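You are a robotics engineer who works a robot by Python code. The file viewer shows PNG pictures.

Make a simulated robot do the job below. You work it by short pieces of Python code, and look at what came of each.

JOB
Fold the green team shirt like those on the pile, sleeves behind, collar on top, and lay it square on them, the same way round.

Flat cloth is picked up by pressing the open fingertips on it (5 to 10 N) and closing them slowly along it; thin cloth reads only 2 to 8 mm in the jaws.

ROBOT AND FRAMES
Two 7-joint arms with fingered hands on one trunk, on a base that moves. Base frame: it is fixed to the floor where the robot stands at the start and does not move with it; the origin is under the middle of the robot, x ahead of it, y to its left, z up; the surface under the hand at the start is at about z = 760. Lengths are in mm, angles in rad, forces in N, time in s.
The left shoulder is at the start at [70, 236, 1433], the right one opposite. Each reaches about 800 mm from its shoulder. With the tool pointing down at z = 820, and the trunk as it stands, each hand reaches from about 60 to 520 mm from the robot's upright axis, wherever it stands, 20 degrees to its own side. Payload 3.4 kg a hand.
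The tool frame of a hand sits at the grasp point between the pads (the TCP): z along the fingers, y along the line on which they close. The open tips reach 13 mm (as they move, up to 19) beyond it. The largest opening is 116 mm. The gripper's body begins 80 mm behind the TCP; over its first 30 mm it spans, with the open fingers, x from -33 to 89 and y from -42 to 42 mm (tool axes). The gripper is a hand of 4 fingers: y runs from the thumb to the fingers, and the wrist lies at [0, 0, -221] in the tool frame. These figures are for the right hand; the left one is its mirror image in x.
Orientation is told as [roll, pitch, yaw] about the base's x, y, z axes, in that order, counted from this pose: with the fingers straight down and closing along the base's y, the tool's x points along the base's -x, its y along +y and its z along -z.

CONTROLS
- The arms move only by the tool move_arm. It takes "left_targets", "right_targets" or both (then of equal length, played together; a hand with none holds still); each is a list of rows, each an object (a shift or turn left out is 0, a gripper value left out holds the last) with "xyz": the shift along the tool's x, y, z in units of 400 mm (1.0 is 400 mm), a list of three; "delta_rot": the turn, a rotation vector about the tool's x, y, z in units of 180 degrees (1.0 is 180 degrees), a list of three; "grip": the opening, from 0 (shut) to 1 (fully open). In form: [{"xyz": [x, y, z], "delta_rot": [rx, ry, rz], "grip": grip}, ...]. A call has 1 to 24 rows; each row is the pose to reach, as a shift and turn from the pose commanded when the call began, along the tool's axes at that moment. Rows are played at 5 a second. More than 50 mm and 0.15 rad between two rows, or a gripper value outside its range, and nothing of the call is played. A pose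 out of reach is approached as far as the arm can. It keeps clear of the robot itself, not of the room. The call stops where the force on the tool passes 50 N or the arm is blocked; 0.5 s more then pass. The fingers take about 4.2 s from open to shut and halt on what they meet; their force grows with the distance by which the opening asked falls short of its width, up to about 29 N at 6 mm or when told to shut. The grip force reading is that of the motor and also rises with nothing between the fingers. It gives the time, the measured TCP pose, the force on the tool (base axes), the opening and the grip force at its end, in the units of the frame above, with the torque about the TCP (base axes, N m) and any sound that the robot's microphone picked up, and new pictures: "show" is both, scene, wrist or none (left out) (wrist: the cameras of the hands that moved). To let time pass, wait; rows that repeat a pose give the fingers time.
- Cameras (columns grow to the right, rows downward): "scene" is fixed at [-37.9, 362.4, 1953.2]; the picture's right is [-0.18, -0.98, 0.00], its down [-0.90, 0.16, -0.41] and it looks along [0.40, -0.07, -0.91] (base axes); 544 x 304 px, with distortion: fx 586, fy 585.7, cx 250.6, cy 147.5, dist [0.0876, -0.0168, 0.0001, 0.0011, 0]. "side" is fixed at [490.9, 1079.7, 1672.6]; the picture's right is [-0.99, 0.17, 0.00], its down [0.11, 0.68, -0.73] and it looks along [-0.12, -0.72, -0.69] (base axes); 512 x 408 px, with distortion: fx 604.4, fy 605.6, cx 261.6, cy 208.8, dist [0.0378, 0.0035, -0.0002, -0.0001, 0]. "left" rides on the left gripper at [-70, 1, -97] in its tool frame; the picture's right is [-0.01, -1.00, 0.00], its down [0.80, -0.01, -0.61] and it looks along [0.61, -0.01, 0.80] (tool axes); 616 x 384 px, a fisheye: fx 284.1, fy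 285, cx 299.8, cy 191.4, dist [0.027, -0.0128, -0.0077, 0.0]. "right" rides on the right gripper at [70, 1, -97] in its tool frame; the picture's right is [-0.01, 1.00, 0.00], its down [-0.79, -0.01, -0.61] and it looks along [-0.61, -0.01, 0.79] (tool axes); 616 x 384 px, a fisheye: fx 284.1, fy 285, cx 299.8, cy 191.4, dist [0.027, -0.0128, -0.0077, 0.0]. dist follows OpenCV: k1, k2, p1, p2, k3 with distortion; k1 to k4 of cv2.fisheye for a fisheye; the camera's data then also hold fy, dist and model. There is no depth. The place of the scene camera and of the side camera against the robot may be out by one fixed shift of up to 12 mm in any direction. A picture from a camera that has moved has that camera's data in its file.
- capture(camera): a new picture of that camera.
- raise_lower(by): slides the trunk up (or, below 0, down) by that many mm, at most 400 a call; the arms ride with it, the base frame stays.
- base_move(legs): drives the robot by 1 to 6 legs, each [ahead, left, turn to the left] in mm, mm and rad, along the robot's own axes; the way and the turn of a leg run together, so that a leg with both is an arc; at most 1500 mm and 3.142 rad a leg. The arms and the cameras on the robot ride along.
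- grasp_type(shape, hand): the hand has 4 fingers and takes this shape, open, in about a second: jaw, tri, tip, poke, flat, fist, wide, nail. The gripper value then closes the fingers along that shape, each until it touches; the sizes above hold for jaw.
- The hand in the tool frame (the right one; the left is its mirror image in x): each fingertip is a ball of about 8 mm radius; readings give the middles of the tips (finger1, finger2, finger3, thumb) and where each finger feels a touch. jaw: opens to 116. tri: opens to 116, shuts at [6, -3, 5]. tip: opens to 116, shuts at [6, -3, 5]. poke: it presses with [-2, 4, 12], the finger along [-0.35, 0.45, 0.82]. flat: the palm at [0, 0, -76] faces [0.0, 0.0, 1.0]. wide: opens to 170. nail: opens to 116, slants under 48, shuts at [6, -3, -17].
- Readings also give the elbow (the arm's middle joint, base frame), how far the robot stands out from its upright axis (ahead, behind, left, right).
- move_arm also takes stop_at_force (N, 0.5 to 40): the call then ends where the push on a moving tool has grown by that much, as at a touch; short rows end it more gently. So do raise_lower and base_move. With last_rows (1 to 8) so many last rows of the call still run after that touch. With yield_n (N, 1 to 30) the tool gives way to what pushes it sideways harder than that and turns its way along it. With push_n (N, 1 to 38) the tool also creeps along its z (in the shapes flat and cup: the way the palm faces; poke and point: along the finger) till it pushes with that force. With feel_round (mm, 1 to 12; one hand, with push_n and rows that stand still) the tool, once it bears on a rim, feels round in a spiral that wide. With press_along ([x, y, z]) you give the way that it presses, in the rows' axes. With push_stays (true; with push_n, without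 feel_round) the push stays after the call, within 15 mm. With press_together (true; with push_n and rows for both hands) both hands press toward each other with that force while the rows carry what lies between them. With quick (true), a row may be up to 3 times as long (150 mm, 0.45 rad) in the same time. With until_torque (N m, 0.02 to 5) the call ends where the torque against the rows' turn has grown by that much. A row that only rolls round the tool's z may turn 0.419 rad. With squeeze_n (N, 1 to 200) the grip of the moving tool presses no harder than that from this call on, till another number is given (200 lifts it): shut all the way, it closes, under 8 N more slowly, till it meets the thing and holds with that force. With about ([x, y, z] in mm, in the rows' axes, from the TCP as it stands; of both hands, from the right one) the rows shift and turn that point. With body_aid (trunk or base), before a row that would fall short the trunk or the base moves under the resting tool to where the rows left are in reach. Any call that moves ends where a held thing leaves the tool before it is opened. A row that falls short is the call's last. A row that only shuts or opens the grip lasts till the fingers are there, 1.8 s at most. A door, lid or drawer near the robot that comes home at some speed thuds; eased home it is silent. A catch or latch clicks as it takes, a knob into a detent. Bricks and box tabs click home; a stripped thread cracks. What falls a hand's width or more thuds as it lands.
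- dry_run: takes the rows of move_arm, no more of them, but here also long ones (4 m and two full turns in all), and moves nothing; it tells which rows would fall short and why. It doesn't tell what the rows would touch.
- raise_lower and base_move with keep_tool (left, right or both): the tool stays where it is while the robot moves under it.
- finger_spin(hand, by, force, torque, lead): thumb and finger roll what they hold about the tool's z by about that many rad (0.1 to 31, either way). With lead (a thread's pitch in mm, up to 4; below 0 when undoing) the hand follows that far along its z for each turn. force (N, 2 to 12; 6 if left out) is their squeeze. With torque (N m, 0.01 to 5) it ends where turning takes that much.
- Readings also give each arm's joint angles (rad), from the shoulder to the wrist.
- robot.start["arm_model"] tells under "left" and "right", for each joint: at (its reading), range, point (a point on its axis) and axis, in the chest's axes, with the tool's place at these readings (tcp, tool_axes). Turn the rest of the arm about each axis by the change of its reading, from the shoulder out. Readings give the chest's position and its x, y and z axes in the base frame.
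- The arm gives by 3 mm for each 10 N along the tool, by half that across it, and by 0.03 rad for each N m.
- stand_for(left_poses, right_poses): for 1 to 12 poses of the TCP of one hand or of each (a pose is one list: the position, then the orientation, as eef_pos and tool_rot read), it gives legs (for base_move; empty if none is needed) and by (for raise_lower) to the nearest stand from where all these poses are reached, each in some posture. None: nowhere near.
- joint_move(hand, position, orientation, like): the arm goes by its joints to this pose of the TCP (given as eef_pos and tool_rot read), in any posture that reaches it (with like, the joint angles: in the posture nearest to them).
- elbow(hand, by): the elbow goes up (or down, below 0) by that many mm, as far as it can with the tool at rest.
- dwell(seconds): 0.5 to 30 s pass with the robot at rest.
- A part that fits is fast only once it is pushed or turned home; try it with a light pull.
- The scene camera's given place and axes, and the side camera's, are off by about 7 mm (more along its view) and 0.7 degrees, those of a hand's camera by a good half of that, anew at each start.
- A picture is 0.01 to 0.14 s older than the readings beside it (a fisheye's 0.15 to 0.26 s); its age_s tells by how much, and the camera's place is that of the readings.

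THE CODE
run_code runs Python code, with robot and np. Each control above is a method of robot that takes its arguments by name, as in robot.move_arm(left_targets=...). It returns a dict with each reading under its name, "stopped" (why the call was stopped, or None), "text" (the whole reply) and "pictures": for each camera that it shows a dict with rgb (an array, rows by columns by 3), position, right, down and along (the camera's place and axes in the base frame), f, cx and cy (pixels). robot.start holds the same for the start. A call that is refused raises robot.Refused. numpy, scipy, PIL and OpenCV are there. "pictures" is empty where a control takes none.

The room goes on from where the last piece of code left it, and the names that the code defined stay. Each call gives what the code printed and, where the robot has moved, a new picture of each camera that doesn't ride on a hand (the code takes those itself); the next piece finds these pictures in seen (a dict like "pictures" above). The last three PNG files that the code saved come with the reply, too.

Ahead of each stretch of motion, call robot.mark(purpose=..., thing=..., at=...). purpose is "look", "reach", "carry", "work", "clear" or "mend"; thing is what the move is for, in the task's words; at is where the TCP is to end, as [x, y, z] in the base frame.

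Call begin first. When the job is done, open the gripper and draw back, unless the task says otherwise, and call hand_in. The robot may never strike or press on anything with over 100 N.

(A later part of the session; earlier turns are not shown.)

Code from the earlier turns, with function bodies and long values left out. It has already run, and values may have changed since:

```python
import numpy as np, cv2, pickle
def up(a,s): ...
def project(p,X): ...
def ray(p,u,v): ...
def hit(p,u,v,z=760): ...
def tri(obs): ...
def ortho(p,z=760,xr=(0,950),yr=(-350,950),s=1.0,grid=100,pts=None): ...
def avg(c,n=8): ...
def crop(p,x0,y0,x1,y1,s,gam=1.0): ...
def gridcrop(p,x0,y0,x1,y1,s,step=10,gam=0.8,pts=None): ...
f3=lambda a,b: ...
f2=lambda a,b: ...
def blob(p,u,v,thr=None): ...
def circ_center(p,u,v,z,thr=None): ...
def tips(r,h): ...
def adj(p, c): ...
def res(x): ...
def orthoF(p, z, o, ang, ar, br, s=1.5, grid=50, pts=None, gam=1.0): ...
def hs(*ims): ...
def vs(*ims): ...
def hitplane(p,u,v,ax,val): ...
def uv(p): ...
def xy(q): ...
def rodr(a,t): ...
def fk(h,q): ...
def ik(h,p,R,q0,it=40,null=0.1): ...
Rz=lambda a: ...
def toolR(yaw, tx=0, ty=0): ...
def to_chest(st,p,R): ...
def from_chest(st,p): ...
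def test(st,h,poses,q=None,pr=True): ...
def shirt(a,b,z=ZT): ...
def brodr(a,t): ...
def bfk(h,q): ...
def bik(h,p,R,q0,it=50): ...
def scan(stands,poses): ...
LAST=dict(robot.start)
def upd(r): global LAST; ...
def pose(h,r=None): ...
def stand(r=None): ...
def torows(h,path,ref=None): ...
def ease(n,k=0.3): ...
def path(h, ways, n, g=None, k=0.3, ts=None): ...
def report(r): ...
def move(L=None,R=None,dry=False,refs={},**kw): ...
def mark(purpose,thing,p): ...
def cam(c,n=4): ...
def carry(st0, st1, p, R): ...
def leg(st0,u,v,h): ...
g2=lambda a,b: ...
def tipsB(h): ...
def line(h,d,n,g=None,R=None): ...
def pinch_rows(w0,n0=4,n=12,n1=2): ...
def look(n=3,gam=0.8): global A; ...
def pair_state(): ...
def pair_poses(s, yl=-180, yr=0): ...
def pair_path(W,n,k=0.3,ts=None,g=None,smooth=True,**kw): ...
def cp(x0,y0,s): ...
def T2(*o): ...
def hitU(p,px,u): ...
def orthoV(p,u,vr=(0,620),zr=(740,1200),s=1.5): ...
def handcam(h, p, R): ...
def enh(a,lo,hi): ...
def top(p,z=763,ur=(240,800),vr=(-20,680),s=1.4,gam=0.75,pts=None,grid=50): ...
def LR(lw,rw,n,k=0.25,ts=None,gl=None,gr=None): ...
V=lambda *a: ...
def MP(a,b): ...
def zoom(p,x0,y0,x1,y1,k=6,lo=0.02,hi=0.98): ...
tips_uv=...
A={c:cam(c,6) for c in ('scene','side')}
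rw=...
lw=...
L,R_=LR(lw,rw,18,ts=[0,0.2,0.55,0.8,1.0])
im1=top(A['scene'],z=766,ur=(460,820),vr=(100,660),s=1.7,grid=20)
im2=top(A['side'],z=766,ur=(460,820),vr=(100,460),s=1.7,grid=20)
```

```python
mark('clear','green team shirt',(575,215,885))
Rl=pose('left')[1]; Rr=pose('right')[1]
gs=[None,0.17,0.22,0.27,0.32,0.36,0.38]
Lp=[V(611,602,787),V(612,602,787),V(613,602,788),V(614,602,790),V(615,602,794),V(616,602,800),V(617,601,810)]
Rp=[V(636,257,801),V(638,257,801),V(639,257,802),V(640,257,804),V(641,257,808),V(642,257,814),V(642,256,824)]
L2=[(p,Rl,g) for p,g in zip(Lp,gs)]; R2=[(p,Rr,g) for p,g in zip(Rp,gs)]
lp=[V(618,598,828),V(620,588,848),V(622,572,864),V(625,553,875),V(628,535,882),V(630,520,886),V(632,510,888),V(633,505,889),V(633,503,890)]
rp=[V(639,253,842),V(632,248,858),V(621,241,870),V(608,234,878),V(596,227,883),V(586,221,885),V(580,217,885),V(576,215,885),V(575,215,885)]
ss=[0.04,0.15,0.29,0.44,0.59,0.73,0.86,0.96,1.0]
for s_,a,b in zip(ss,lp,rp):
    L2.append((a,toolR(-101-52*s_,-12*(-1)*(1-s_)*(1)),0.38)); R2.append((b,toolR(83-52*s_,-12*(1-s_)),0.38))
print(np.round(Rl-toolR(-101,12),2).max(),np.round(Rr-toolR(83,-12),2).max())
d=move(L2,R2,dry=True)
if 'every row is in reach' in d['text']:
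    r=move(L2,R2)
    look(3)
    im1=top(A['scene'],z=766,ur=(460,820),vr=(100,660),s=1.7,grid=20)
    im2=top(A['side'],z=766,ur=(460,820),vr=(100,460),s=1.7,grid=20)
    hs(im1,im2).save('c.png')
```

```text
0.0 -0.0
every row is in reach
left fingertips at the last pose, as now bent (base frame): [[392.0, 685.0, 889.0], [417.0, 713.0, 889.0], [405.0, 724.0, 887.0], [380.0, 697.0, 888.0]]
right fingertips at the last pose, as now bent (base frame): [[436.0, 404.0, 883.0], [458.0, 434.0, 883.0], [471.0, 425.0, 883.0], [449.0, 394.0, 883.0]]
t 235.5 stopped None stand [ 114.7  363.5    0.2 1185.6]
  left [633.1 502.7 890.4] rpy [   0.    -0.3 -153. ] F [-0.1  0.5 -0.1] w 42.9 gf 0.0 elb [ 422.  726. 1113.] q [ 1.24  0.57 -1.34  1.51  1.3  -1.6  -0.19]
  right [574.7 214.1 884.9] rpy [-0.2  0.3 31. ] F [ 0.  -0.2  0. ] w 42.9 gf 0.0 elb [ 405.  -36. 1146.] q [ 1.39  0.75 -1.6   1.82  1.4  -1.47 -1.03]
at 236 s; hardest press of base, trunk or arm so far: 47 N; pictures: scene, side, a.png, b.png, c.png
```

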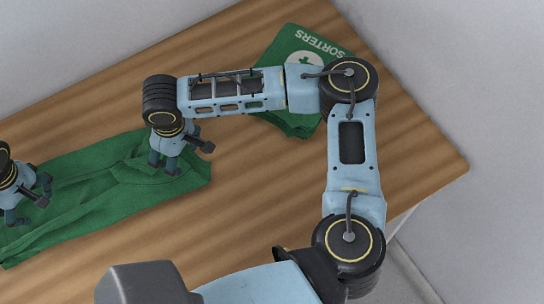

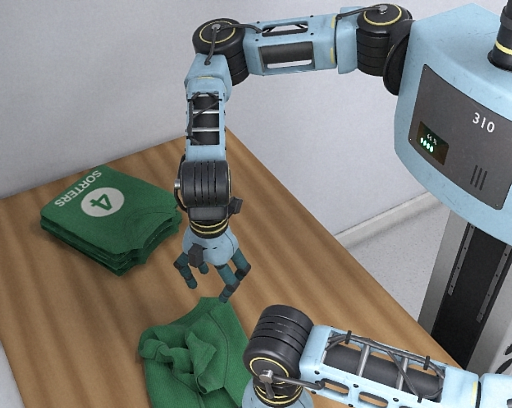

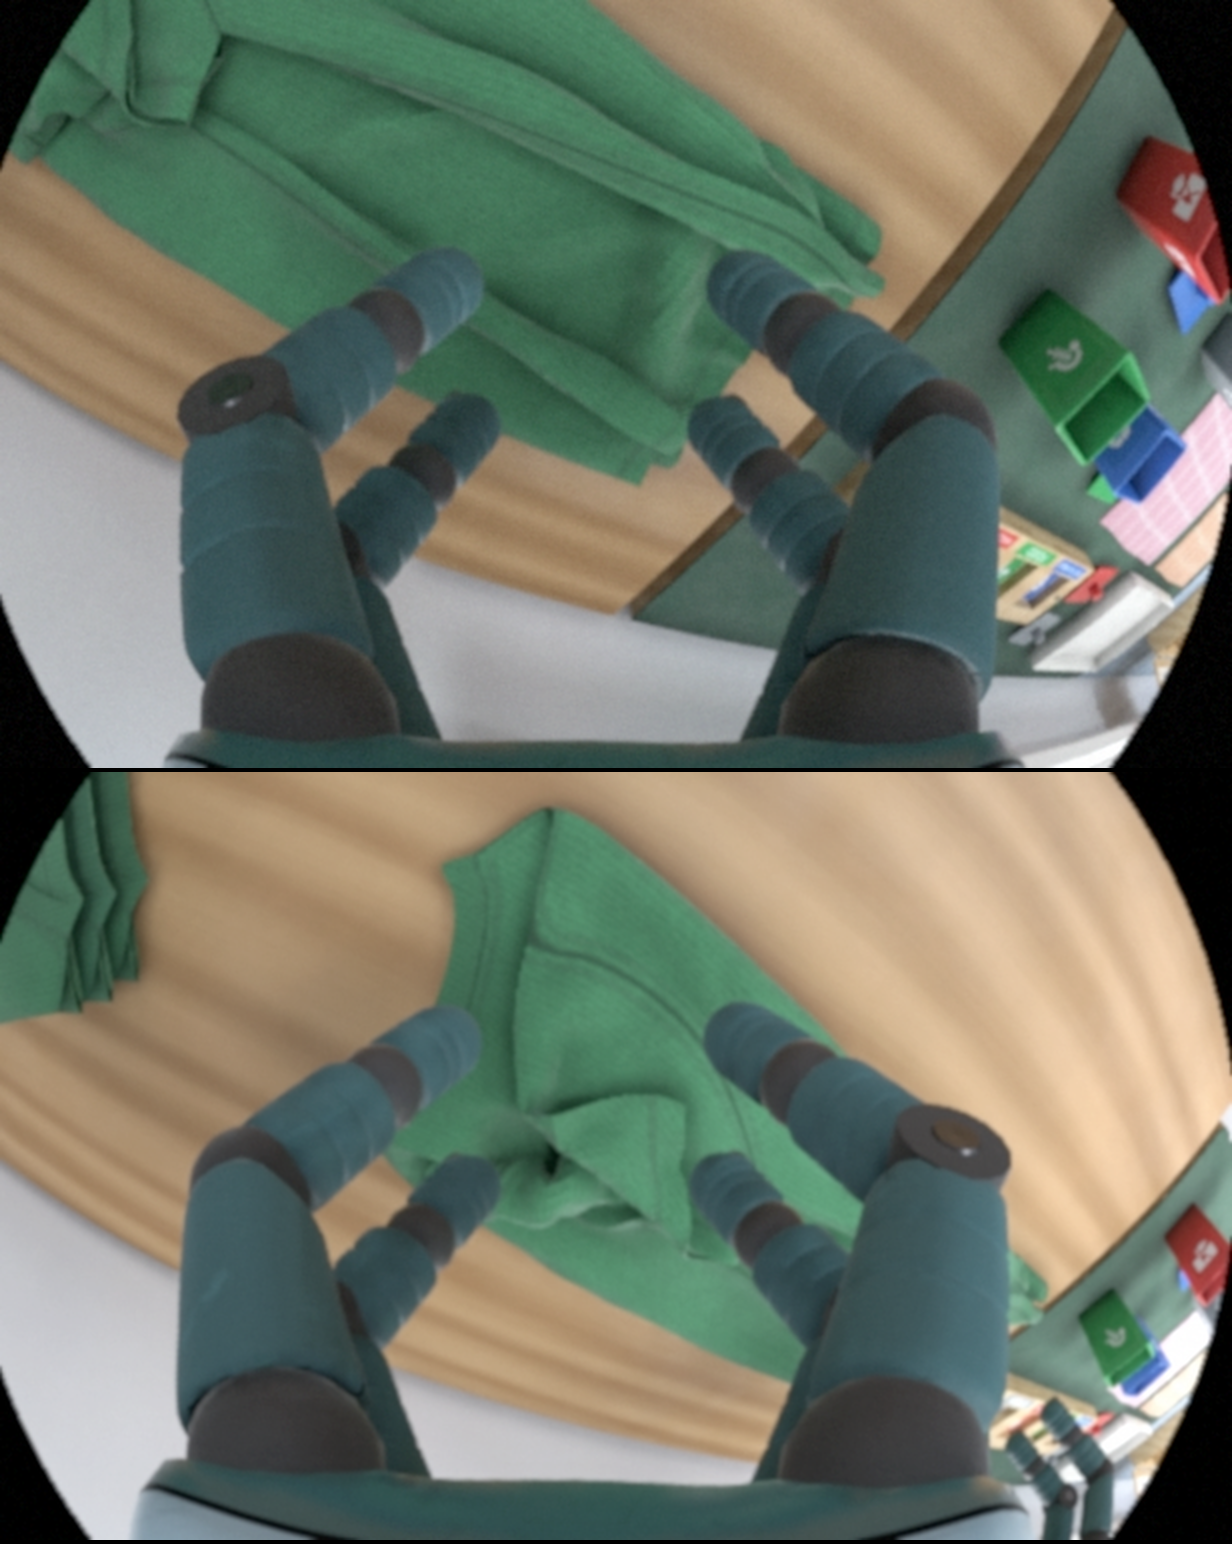

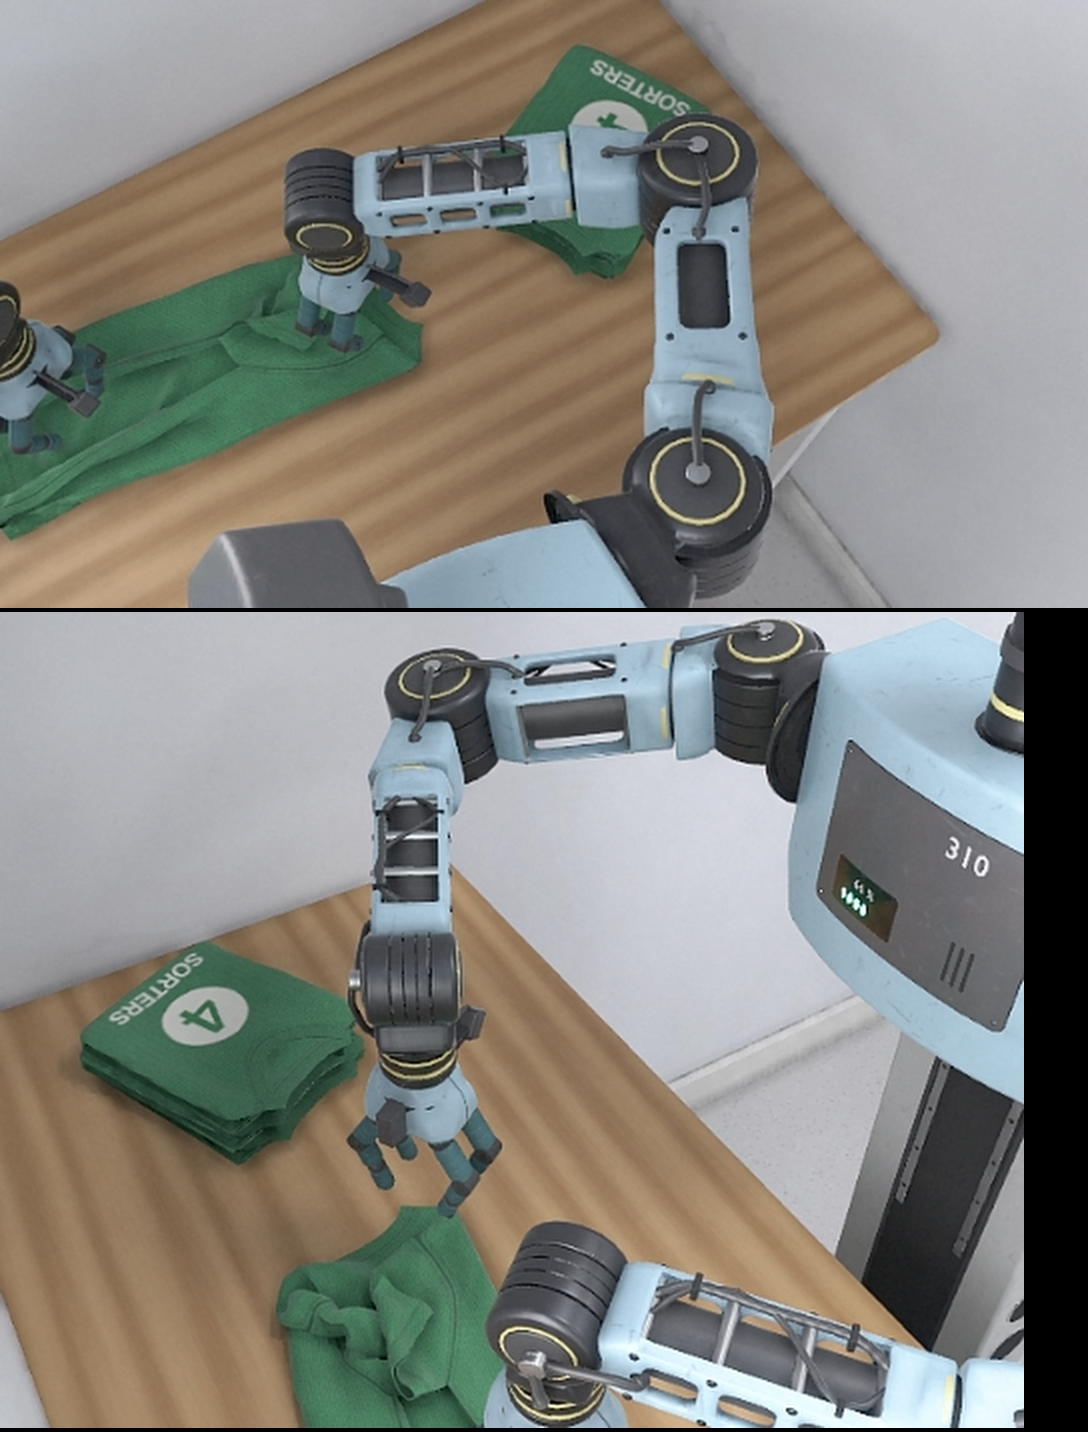

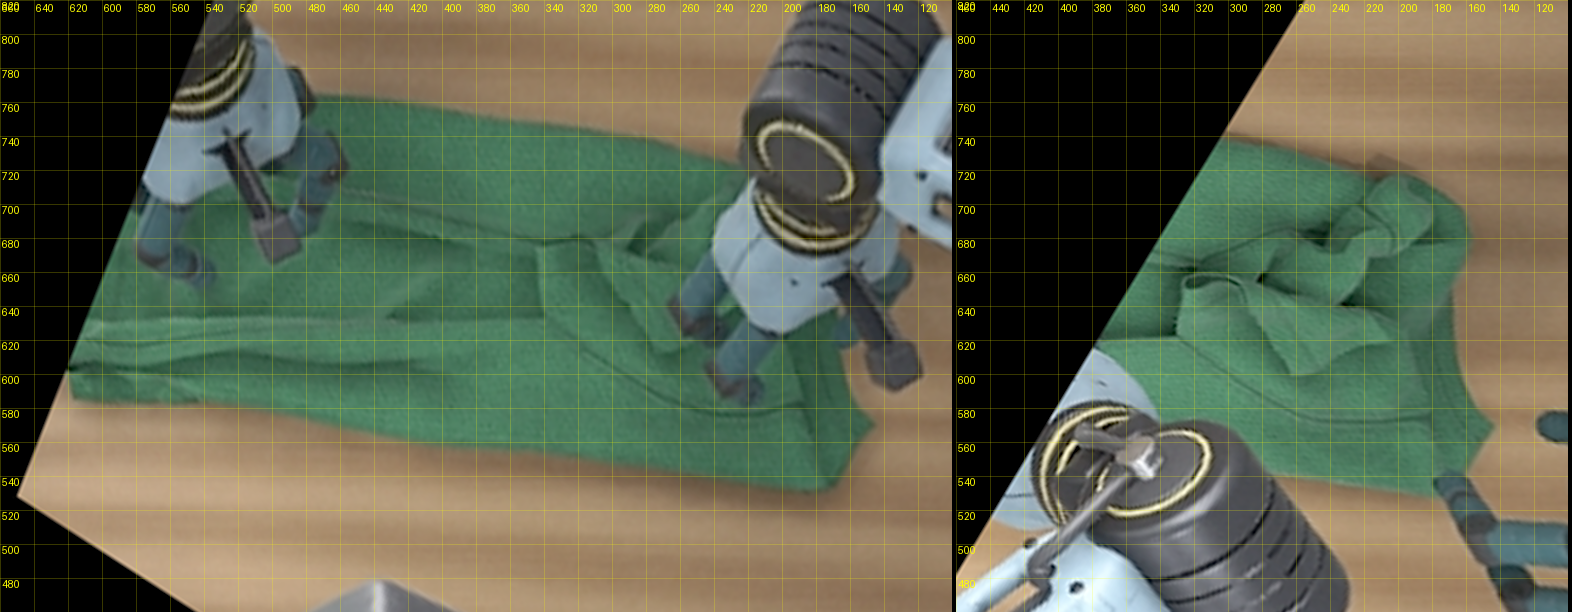

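```python
A={c:cam(c,6) for c in ('scene','side','left','right')}
i1=top(A['left'],z=768,ur=(540,800),vr=(380,660),s=3,grid=20)
i2=top(A['right'],z=768,ur=(500,760),vr=(110,380),s=3,grid=20)
hs(i1,i2).save('a.png')
hs(zoom(A['side'],125,285,255,408,7)).save('b.png')
```

```text
at 236 s; hardest press of base, trunk or arm so far: 47 N; pictures: a.png, b.png
```

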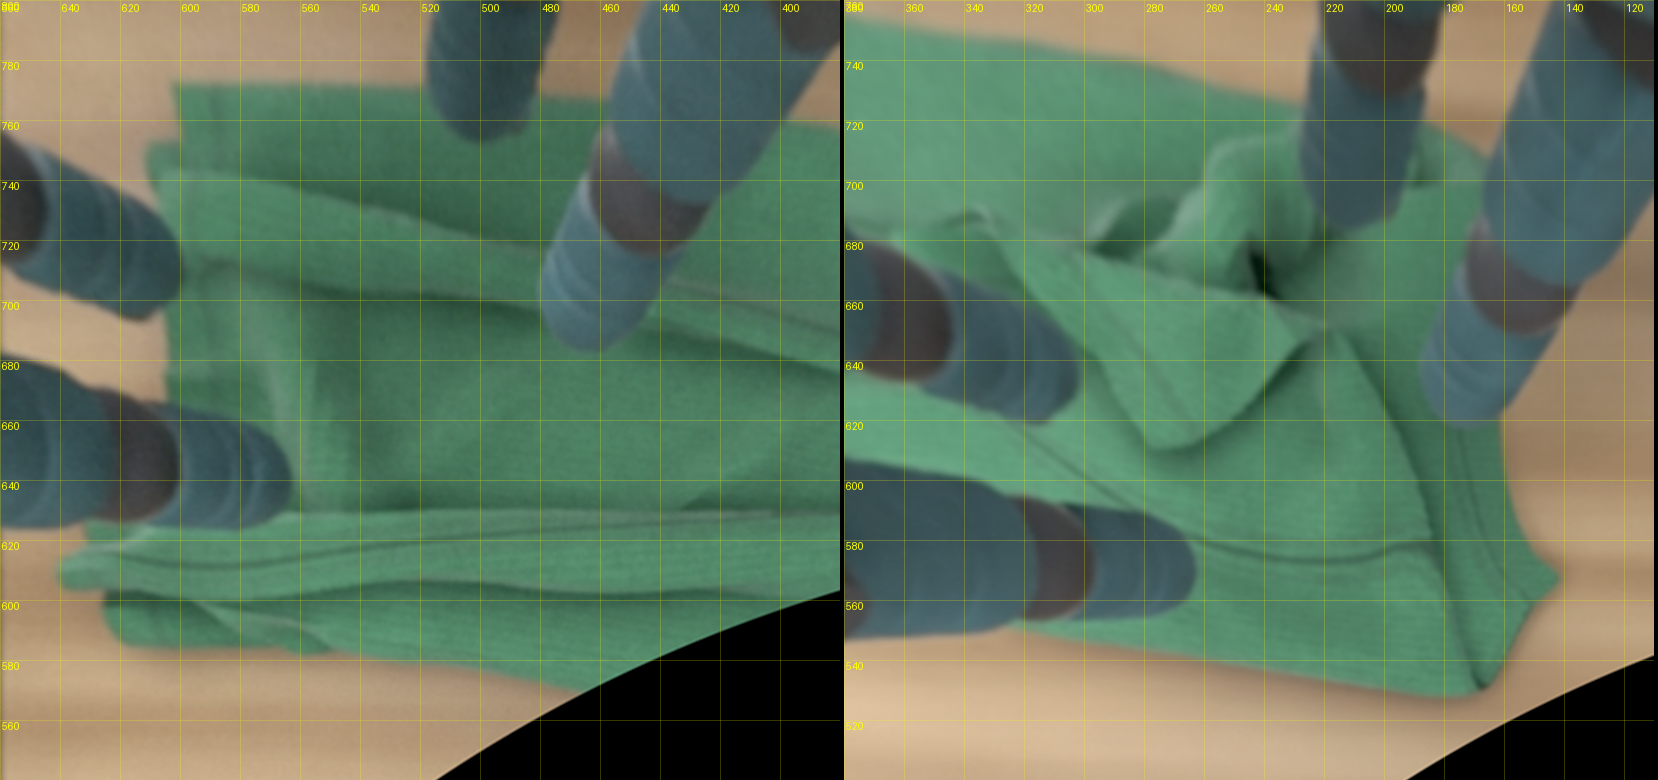

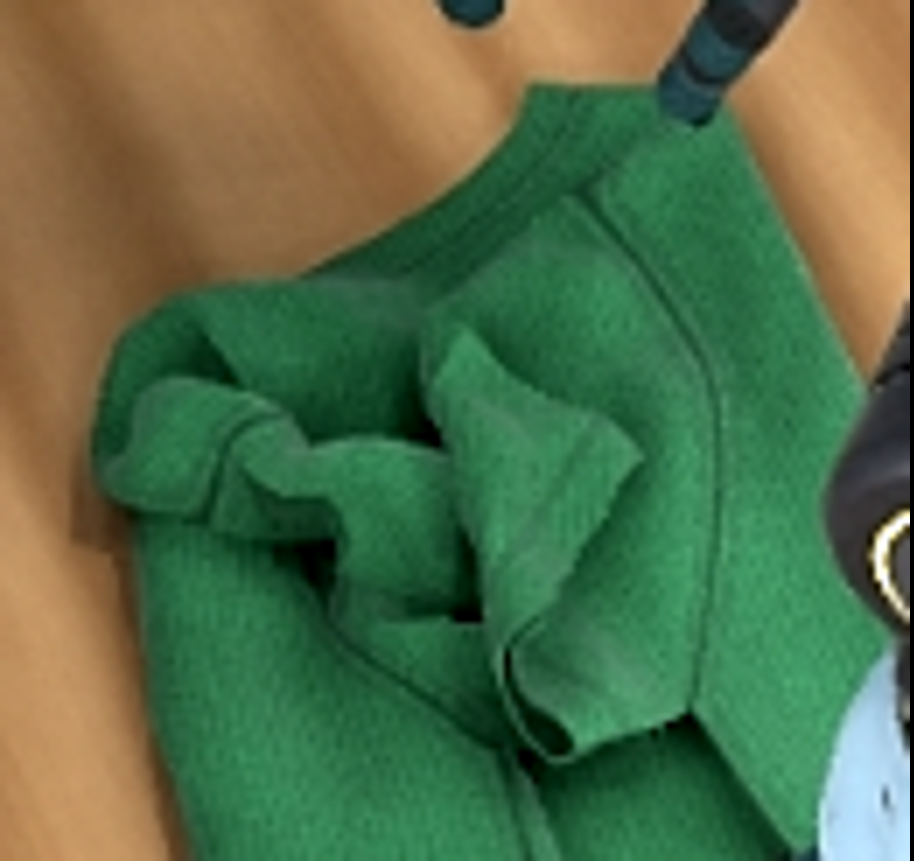

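```python
def relposes(st,poses):
    s0=stand(); out=[]
    a=np.radians(s0[2]-st[2]); Rm=np.array([[np.cos(a),-np.sin(a),0],[np.sin(a),np.cos(a),0],[0,0,1]])
    for p,R in poses:
        q=Rm@(np.array(p)-V(st[0],st[1],st[3]))+V(s0[0],s0[1],s0[3])
        out.append((q,Rm@R,None))
    return out
import io,contextlib
def dry(st,lp,rp):
    with contextlib.redirect_stdout(io.StringIO()):
        d=move(relposes(st,lp),relposes(st,rp),dry=True)
    return '\n'.join(l for l in d['text'].split('\n') if 'fingertips' not in l)
lp=[(V(690,230,880),toolR(-158)),(V(690,190,776),toolR(-158)),(V(685,130,960),toolR(-175)),(V(692,190,965),toolR(-186)),(V(700,280,890),toolR(-200)),(V(712,370,800),toolR(-213)),(V(712,370,785),toolR(-186))]
rp=[(V(555,210,880),toolR(-20)),(V(557,173,776),toolR(-30)),(V(545,125,960),toolR(-18)),(V(552,195,965),toolR(-6)),(V(562,300,890),toolR(8)),(V(576,398,800),toolR(18)),(V(570,388,785),toolR(-6))]
for st in [(185,265,-6,1185),(185,290,-10,1185),(185,320,-15,1185),(185,365,-22,1185),(185,365,-6,1185)]:
    print(st, dry(st,lp,rp)); print()
```

```text
(185, 265, -6, 1185) every row is in reach

(185, 290, -10, 1185) every row is in reach

(185, 320, -15, 1185) every row is in reach

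(185, 365, -22, 1185) every row is in reach

(185, 365, -6, 1185) left hand would fall short: row 2, 3, 4 (row 2: the arm would meet the robot's body; short by 54.0 mm and 0.0 rad; another posture of the arm reaches the last pose; with body_aid the robot looks for a place from which the rows are in reach)
at 236 s; hardest press of base, trunk or arm so far: 47 N; pictures: scene, side
```

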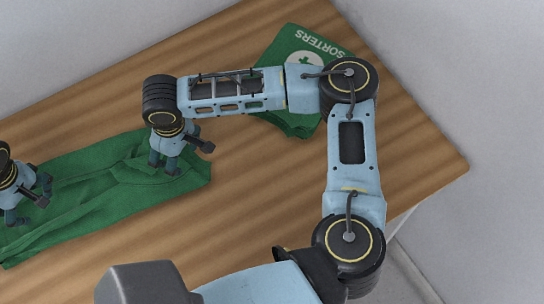

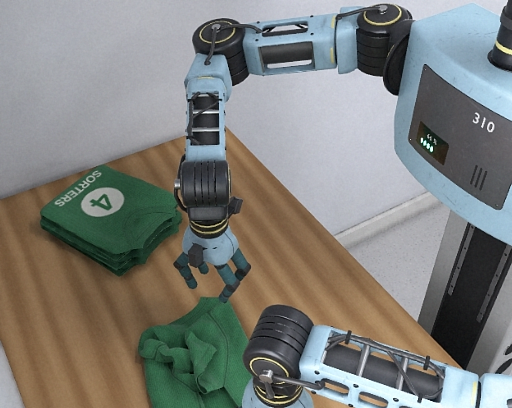

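```python
st=(180,320,-15,1185)
for du in (10,20,30,45,70):
    lp2=[(p-V(du,0,0),R) for p,R in lp]
    print('closer by',du,dry(st,lp2,rp)[:200])
for st in [(180,320,-15,1185),(165,320,-15,1185),(180,330,-14,1185),(165,300,-12,1185)]:
  for dv in (0,30,60):
    lp2=[(p+V(0,dv*(i>=5),0),R) for i,(p,R) in enumerate(lp)]; rp2=[(p+V(0,dv*(i>=5),0),R) for i,(p,R) in enumerate(rp)]
    print(st,'end further',dv,dry(st,lp2,rp2)[:230])
ql=np.array(LAST['left_joint angles']); qr=np.array(LAST['right_joint angles'])
st=(180,320,-15,1185)
test(st,'left',lp,q=ql); test(st,'right',rp,q=qr)
```

```text
closer by 10 every row is in reach
closer by 20 every row is in reach
closer by 30 every row is in reach
closer by 45 every row is in reach
closer by 70 left hand would fall short: row 1, 2 (row 1: the arm would meet the other arm; short by 8.0 mm and 0.017 rad; another posture of the arm reaches the last pose; with body_aid the robot looks for a plac
(180, 320, -15, 1185) end further 0 every row is in reach
(180, 320, -15, 1185) end further 30 right hand would fall short: row 6, 7 (row 6: the arm would meet the robot's body; short by 26.0 mm and 0.035 rad; the last pose is in reach with the trunk moved by -100.0 mm; with body_aid the robot looks for a place from which t
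(180, 320, -15, 1185) end further 60 right hand would fall short: row 6, 7 (row 6: the arm would meet the robot's body; short by 56.0 mm and 0.07 rad; no clear posture reaches the last pose from here; it does with the base 71.0 mm ahead and 71.0 to the left; it does 
(165, 320, -15, 1185) end further 0 right hand would fall short: row 6, 7 (row 6: the arm would meet the robot's body; short by 4.0 mm and 0.0 rad; another posture of the arm reaches the last pose; with body_aid the robot looks for a place from which the rows are in
(165, 320, -15, 1185) end further 30 right hand would fall short: row 6, 7 (row 6: the arm would meet the robot's body; short by 33.0 mm and 0.035 rad; the last pose is in reach with the trunk moved by -150.0 mm; with body_aid the robot looks for a place from which t
(165, 320, -15, 1185) end further 60 right hand would fall short: row 6, 7 (row 6: the arm would meet the robot's body; short by 63.0 mm and 0.07 rad; no clear posture reaches the last pose from here; it does with the base 71.0 mm ahead and 71.0 to the left; it does 
(180, 330, -14, 1185) end further 0 every row is in reach
(180, 330, -14, 1185) end further 30 right hand would fall short: row 6, 7 (row 6: the arm would meet the robot's body; short by 10.0 mm and 0.017 rad; the last pose is in reach with the trunk moved by -50.0 mm; with body_aid the robot looks for a place from which th
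(180, 330, -14, 1185) end further 60 right hand would fall short: row 6, 7 (row 6: the arm would meet the robot's body; short by 39.0 mm and 0.035 rad; no clear posture reaches the last pose from here; it does with the base 71.0 mm ahead and 71.0 to the left; it does
(165, 300, -12, 1185) end further 0 right hand would fall short: row 6, 7 (row 6: the arm would meet the robot's body; short by 6.0 mm and 0.0 rad; another posture of the arm reaches the last pose; with body_aid the robot looks for a place from which the rows are in
(165, 300, -12, 1185) end further 30 right hand would fall short: row 6, 7 (row 6: the arm would meet the robot's body; short by 34.0 mm and 0.035 rad; the last pose is in reach with the trunk moved by -150.0 mm; with body_aid the robot looks for a place from which t
(165, 300, -12, 1185) end further 60 right hand would fall short: row 6, 7 (row 6: the arm would meet the robot's body; short by 63.0 mm and 0.07 rad; no clear posture reaches the last pose from here; it does with the base 71.0 mm ahead and 71.0 to the left; it does 
  left [690. 230. 880.] err 0 0.00 q [ 1.33  0.3  -1.5   1.34  1.35 -1.52  0.11] margin 0.49 j6 elbow [ 581.  514. 1124.] sw 488
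  left [690. 190. 776.] err 0 0.00 q [ 1.15  0.06 -1.53  0.94  1.22 -1.34 -0.01] margin 0.46 j2 elbow [ 553.  451. 1076.] sw 540
  left [685. 130. 960.] err 0 0.00 q [ 1.53 -0.09 -1.51  0.9   1.5  -1.6  -0.24] margin 0.31 j2 elbow [ 560.  408. 1176.] sw 545
  left [692. 190. 965.] err 0 0.00 q [ 1.58  0.17 -1.58  1.21  1.58 -1.57 -0.38] margin 0.44 j6 elbow [ 583.  475. 1188.] sw 508
  left [700. 280. 890.] err 0 0.00 q [ 1.44  0.47 -1.63  1.48  1.47 -1.44 -0.65] margin 0.56 j6 elbow [ 585.  559. 1152.] sw 466
  left [712. 370. 800.] err 0 0.00 q [ 1.23  0.69 -1.6   1.51  1.32 -1.31 -1.02] margin 0.70 j6 elbow [ 561.  620. 1108.] sw 459
  left [712. 370. 785.] err 0 0.00 q [ 1.14  0.68 -1.53  1.48  1.25 -1.32 -0.57] margin 0.69 j6 elbow [ 556.  618. 1091.] sw 465
  right [555. 210. 880.] err 0 0.00 q [ 1.4   0.37 -1.66  1.83  1.38 -1.47 -0.  ] margin 0.54 j6 elbow [ 425.  -63. 1138.] sw 398
  right [557. 173. 776.] err 0 0.00 q [ 1.17  0.43 -1.7   1.71  1.16 -1.34  0.04] margin 0.67 j6 elbow [ 398.  -74. 1079.] sw 423
  right [545. 125. 960.] err 0 0.00 q [ 1.6   0.67 -1.61  2.01  1.58 -1.54 -0.17] margin 0.47 j6 elbow [ 377. -129. 1190.] sw 358
  right [552. 195. 965.] err 0 0.00 q [ 1.67  0.43 -1.66  1.91  1.64 -1.49 -0.25] margin 0.51 j6 elbow [ 419.  -79. 1208.] sw 381
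  right [562. 300. 890.] err 0 0.00 q [ 1.49  0.05 -1.72  1.61  1.48 -1.42 -0.39] margin 0.45 j2 elbow [ 459.   17. 1159.] sw 441
  right [576. 398. 800.] err 0 0.00 q [ 1.14 -0.35 -1.68  1.04  1.2  -1.41 -0.7 ] margin 0.05 j2 elbow [ 438.  132. 1080.] sw 530
  right [570. 388. 785.] err 0 0.00 q [ 1.06 -0.3  -1.63  1.08  1.09 -1.44 -0.29] margin 0.10 j2 elbow [ 431.  122. 1060.] sw 524
at 236 s; hardest press of base, trunk or arm so far: 47 N; pictures: scene, side
```

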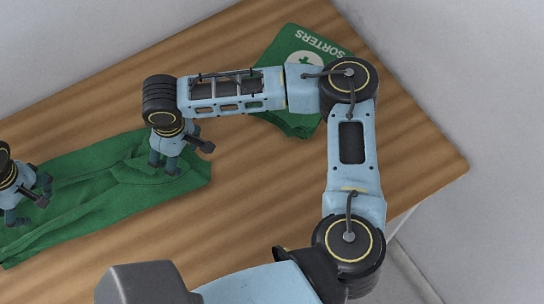

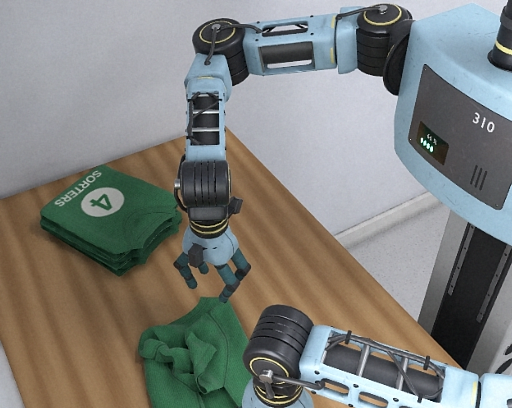

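```python
mark('reach','green team shirt',(690,190,815))
lg=leg(stand(),182,325,-13.5); print(lg)
r=robot.base_move(legs=[lg],keep_tool='right'); upd(r); report(r)
if not r['stopped']:
    lw=[(V(695,235,870),toolR(-158)),(V(690,192,820),toolR(-160))]
    rw=[(V(560,190,860),toolR(-5)),(V(556,175,812),toolR(-30))]
    L,R_=LR(lw,rw,11,gl=46,gr=42)
    d=move(L,R_,dry=True)
    if 'every row is in reach' in d['text']:
        r=move(L,R_)
        look(3)
        i1=top(A['left'],z=768,ur=(620,780),vr=(110,290),s=4,grid=20,pts=[t[:2] for t in tips_uv('left')])
        i2=top(A['right'],z=765,ur=(490,650),vr=(110,290),s=4,grid=20,pts=[t[:2] for t in tips_uv('right')])
        hs(i1,i2).save('c.png')
```

```text
[71.44725305259013, -30.535071555939336, -0.23964701358048202]
t 238.2 stopped None stand [ 184.3  325.4  -13.6 1185.6]
  left [717.2 339.5 890.6] rpy [   0.1   -0.3 -166.6] F [0.2 0.1 0.1] w 42.9 gf 0.1 elb [ 565.  605. 1112.] q [ 1.24  0.57 -1.34  1.51  1.3  -1.6  -0.19]
  right [573.8 215.5 885.9] rpy [-0.5  0.3 30.8] F [-0.2 -0.5  0. ] w 42.9 gf 0.0 elb [ 433.  -52. 1141.] q [ 1.41  0.38 -1.64  1.79  1.39 -1.49 -0.92]
every row is in reach
left fingertips at the last pose, as now bent (base frame): [[574.0, 401.0, 814.0], [602.0, 427.0, 814.0], [562.0, 471.0, 814.0], [535.0, 446.0, 814.0]]
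right fingertips at the last pose, as now bent (base frame): [[436.0, 403.0, 807.0], [474.0, 398.0, 807.0], [465.0, 338.0, 807.0], [428.0, 343.0, 807.0]]
t 241.1 stopped None stand [ 184.2  325.4  -13.6 1186.5]
  left [690.2 191.2 819.2] rpy [  -0.3    0.1 -159.9] F [0.1 0.7 0.6] w 44.8 gf 0.1 elb [ 551.  460. 1084.] q [ 1.17  0.03 -1.41  0.99  1.16 -1.47 -0.03]
  right [556.2 174.3 811.5] rpy [ -0.1  -0.1 -30. ] F [-0.3 -0.1  0.1] w 41.8 gf 0.2 elb [ 400.  -80. 1097.] q [ 1.22  0.51 -1.66  1.83  1.2  -1.4   0.08]
at 241 s; hardest press of base, trunk or arm so far: 47 N; pictures: scene, side, a.png, b.png, c.png
```

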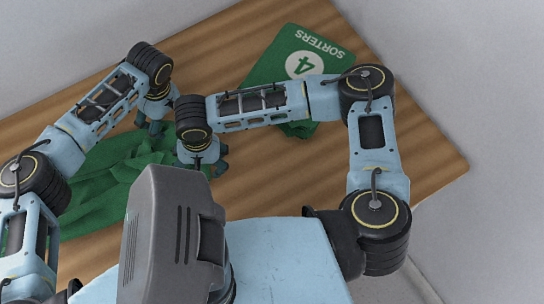

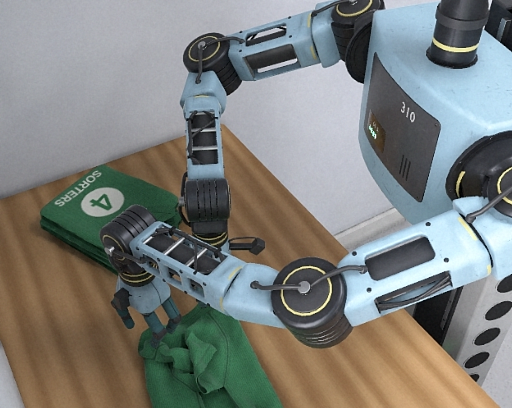

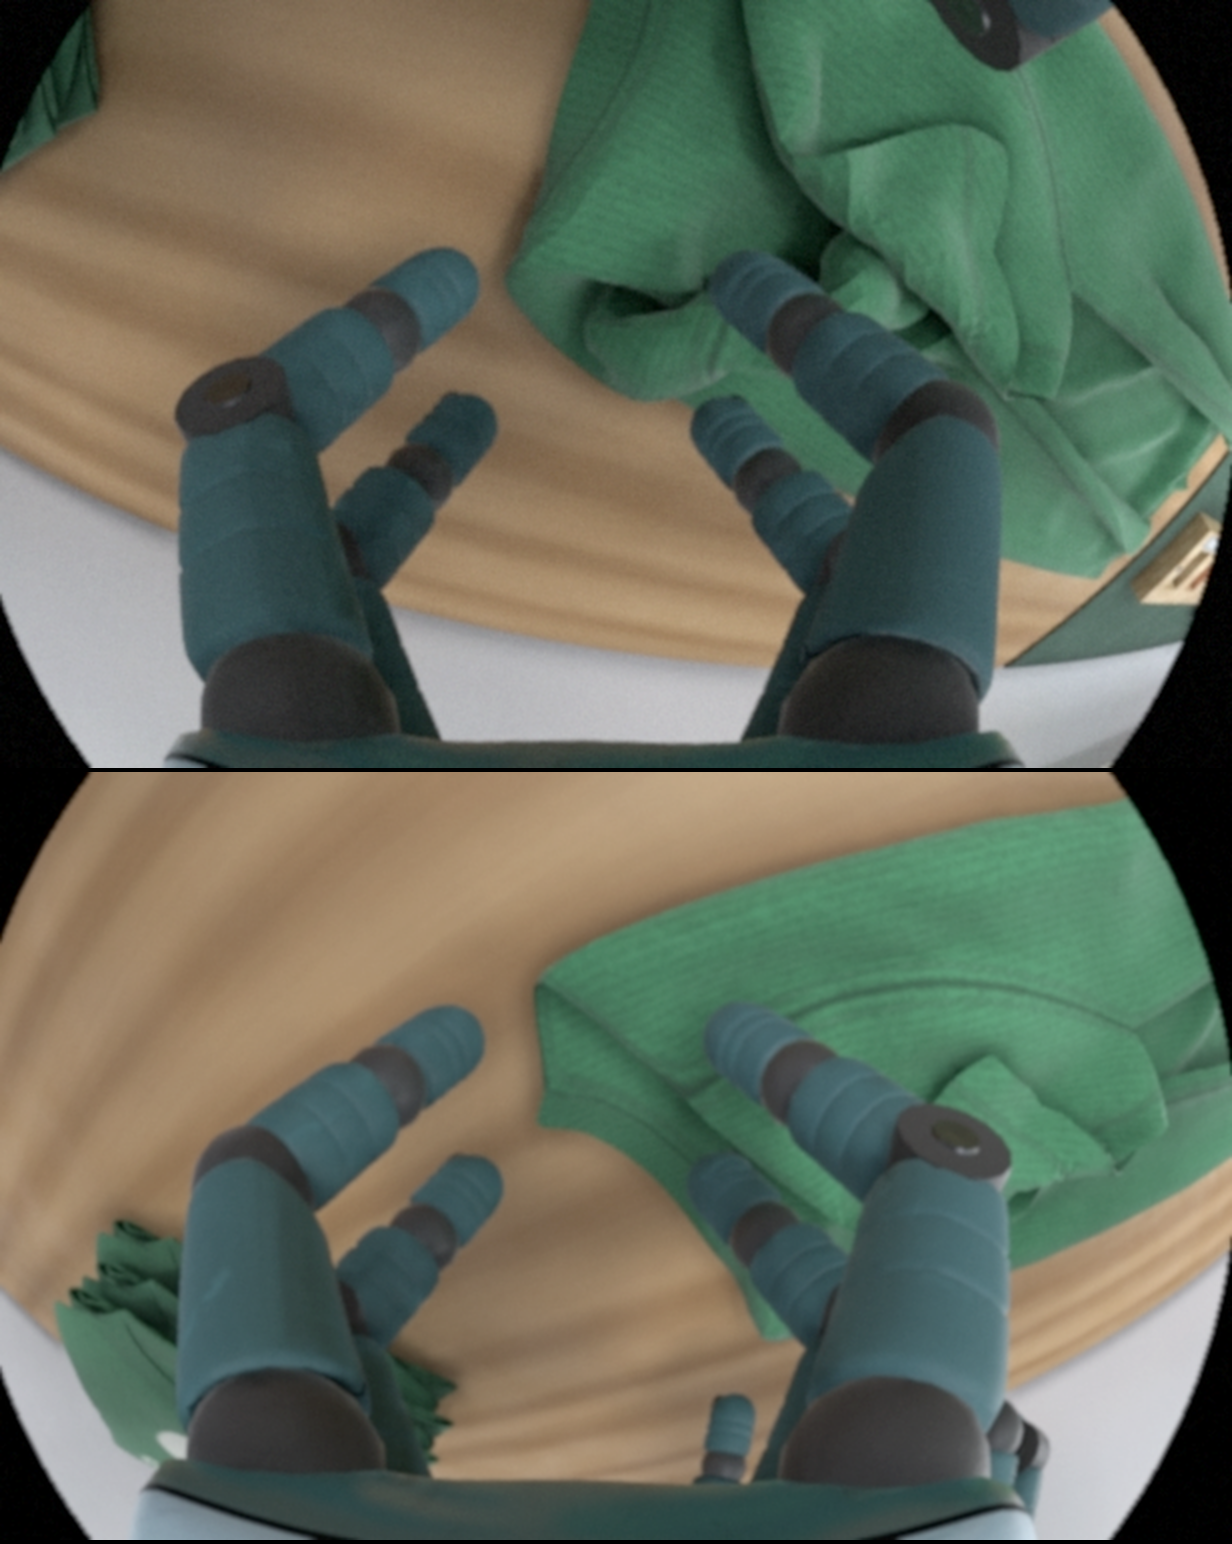

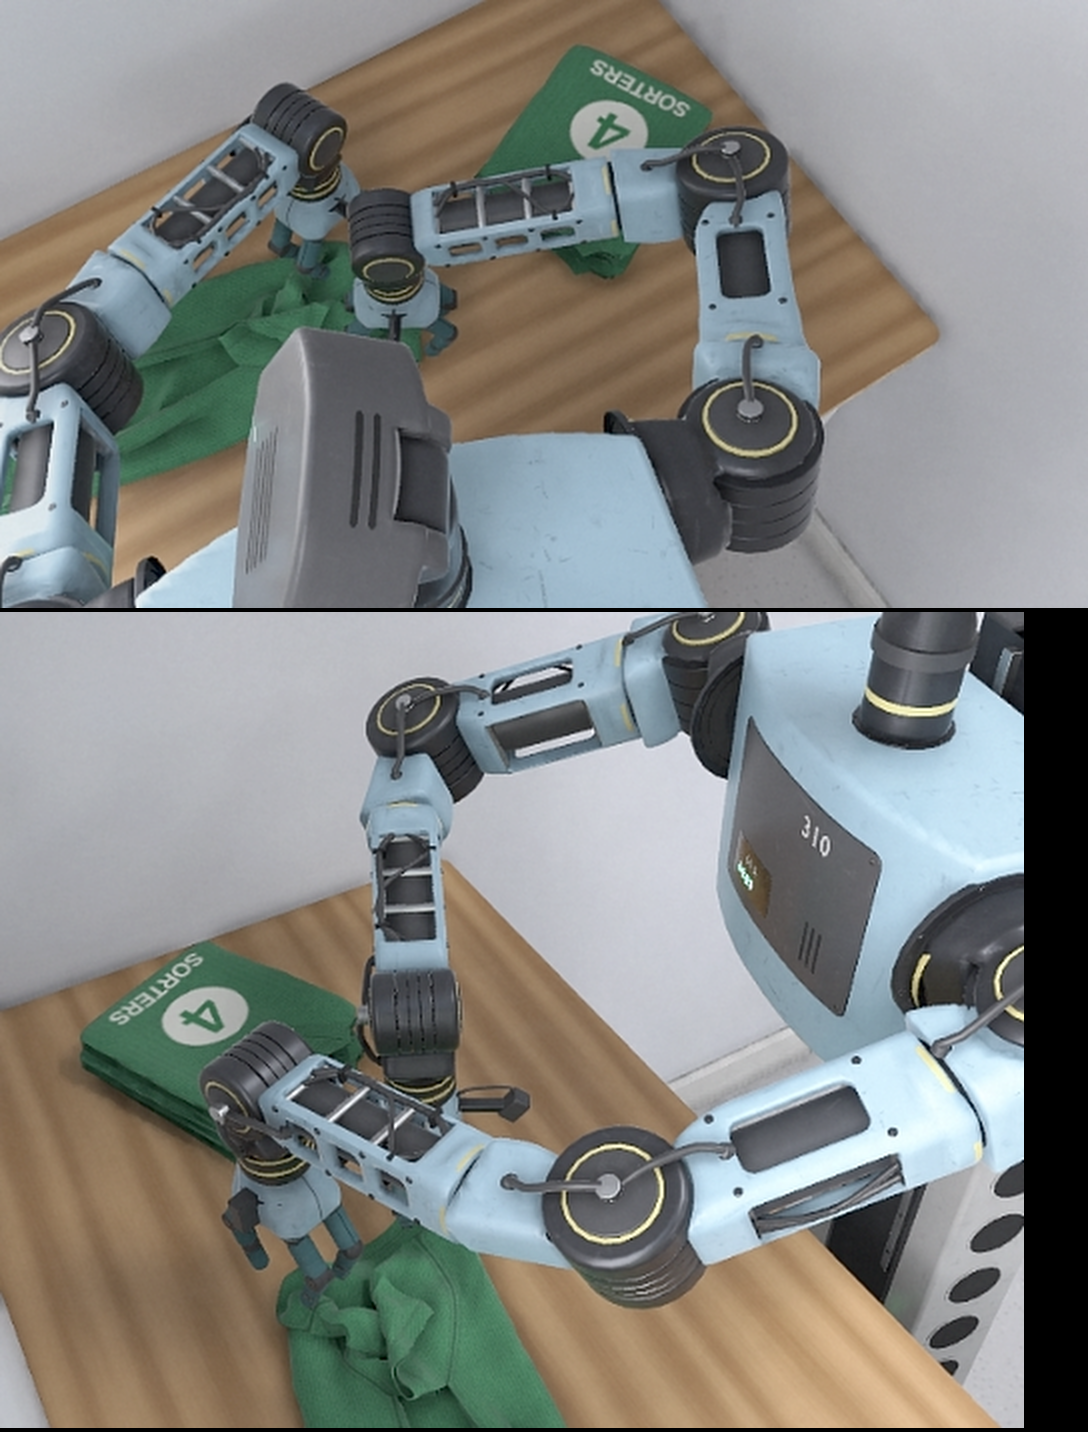

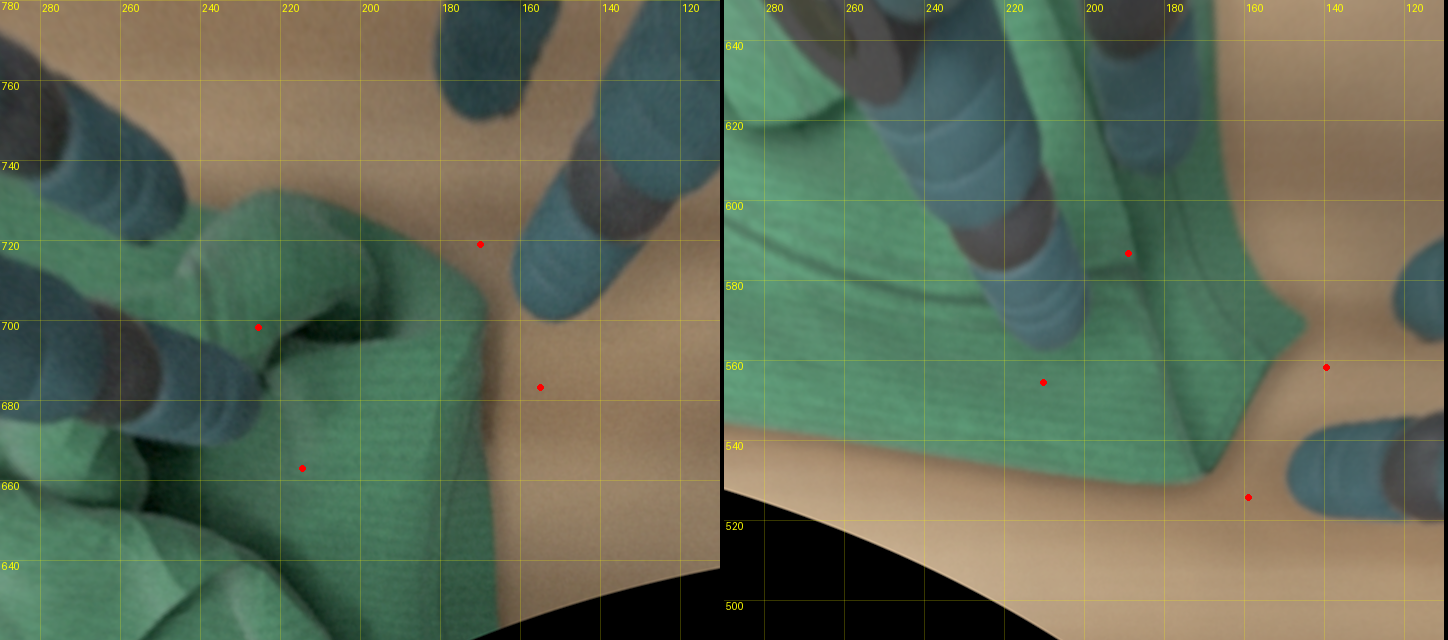

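```python
mark('reach','green team shirt',(686,196,776))
L,R_=LR([(V(686,196,781),toolR(-162))],[(V(561,178,778),toolR(-30))],4)
r=move(L,R_)
if not r['stopped']:
    rl=pinch_rows(46,n0=5,n=10,n1=1); rr=pinch_rows(42,n0=5,n=10,n1=1)
    r=robot.move_arm(left_targets=rl,right_targets=rr,push_n=9); upd(r); report(r)
    look(2)
```

```text
t 243.0 stopped None stand [ 184.2  325.3  -13.6 1186.5]
  left [685.6 195.9 781.3] rpy [   0.1   -0.2 -162. ] F [-0.1  0.2  1.7] w 44.8 gf 0.0 elb [ 543.  460. 1068.] q [ 1.11  0.02 -1.44  0.95  1.12 -1.4  -0.09]
  right [560.4 177.9 778.4] rpy [  0.2   0.1 -30. ] F [0.2 0.  0.5] w 41.8 gf 0.2 elb [ 401.  -70. 1082.] q [ 1.16  0.47 -1.69  1.74  1.15 -1.34  0.05]
t 249.2 stopped None stand [ 184.2  325.4  -13.6 1186.6]
  left [685.7 197.2 775.1] rpy [   0.     0.1 -162. ] F [-0.3  2.7  8.8] w 12.5 gf 28.4 elb [ 540.  457. 1066.] q [ 1.1   0.01 -1.44  0.91  1.12 -1.38 -0.1 ]
  right [561.1 179.4 774. ] rpy [  0.3  -0.2 -30. ] F [1.9 1.  9.3] w 9.9 gf 28.6 elb [ 401.  -68. 1079.] q [ 1.15  0.47 -1.69  1.72  1.14 -1.33  0.04]
at 251 s; hardest press of base, trunk or arm so far: 47 N; pictures: scene, side, a.png, b.png
```

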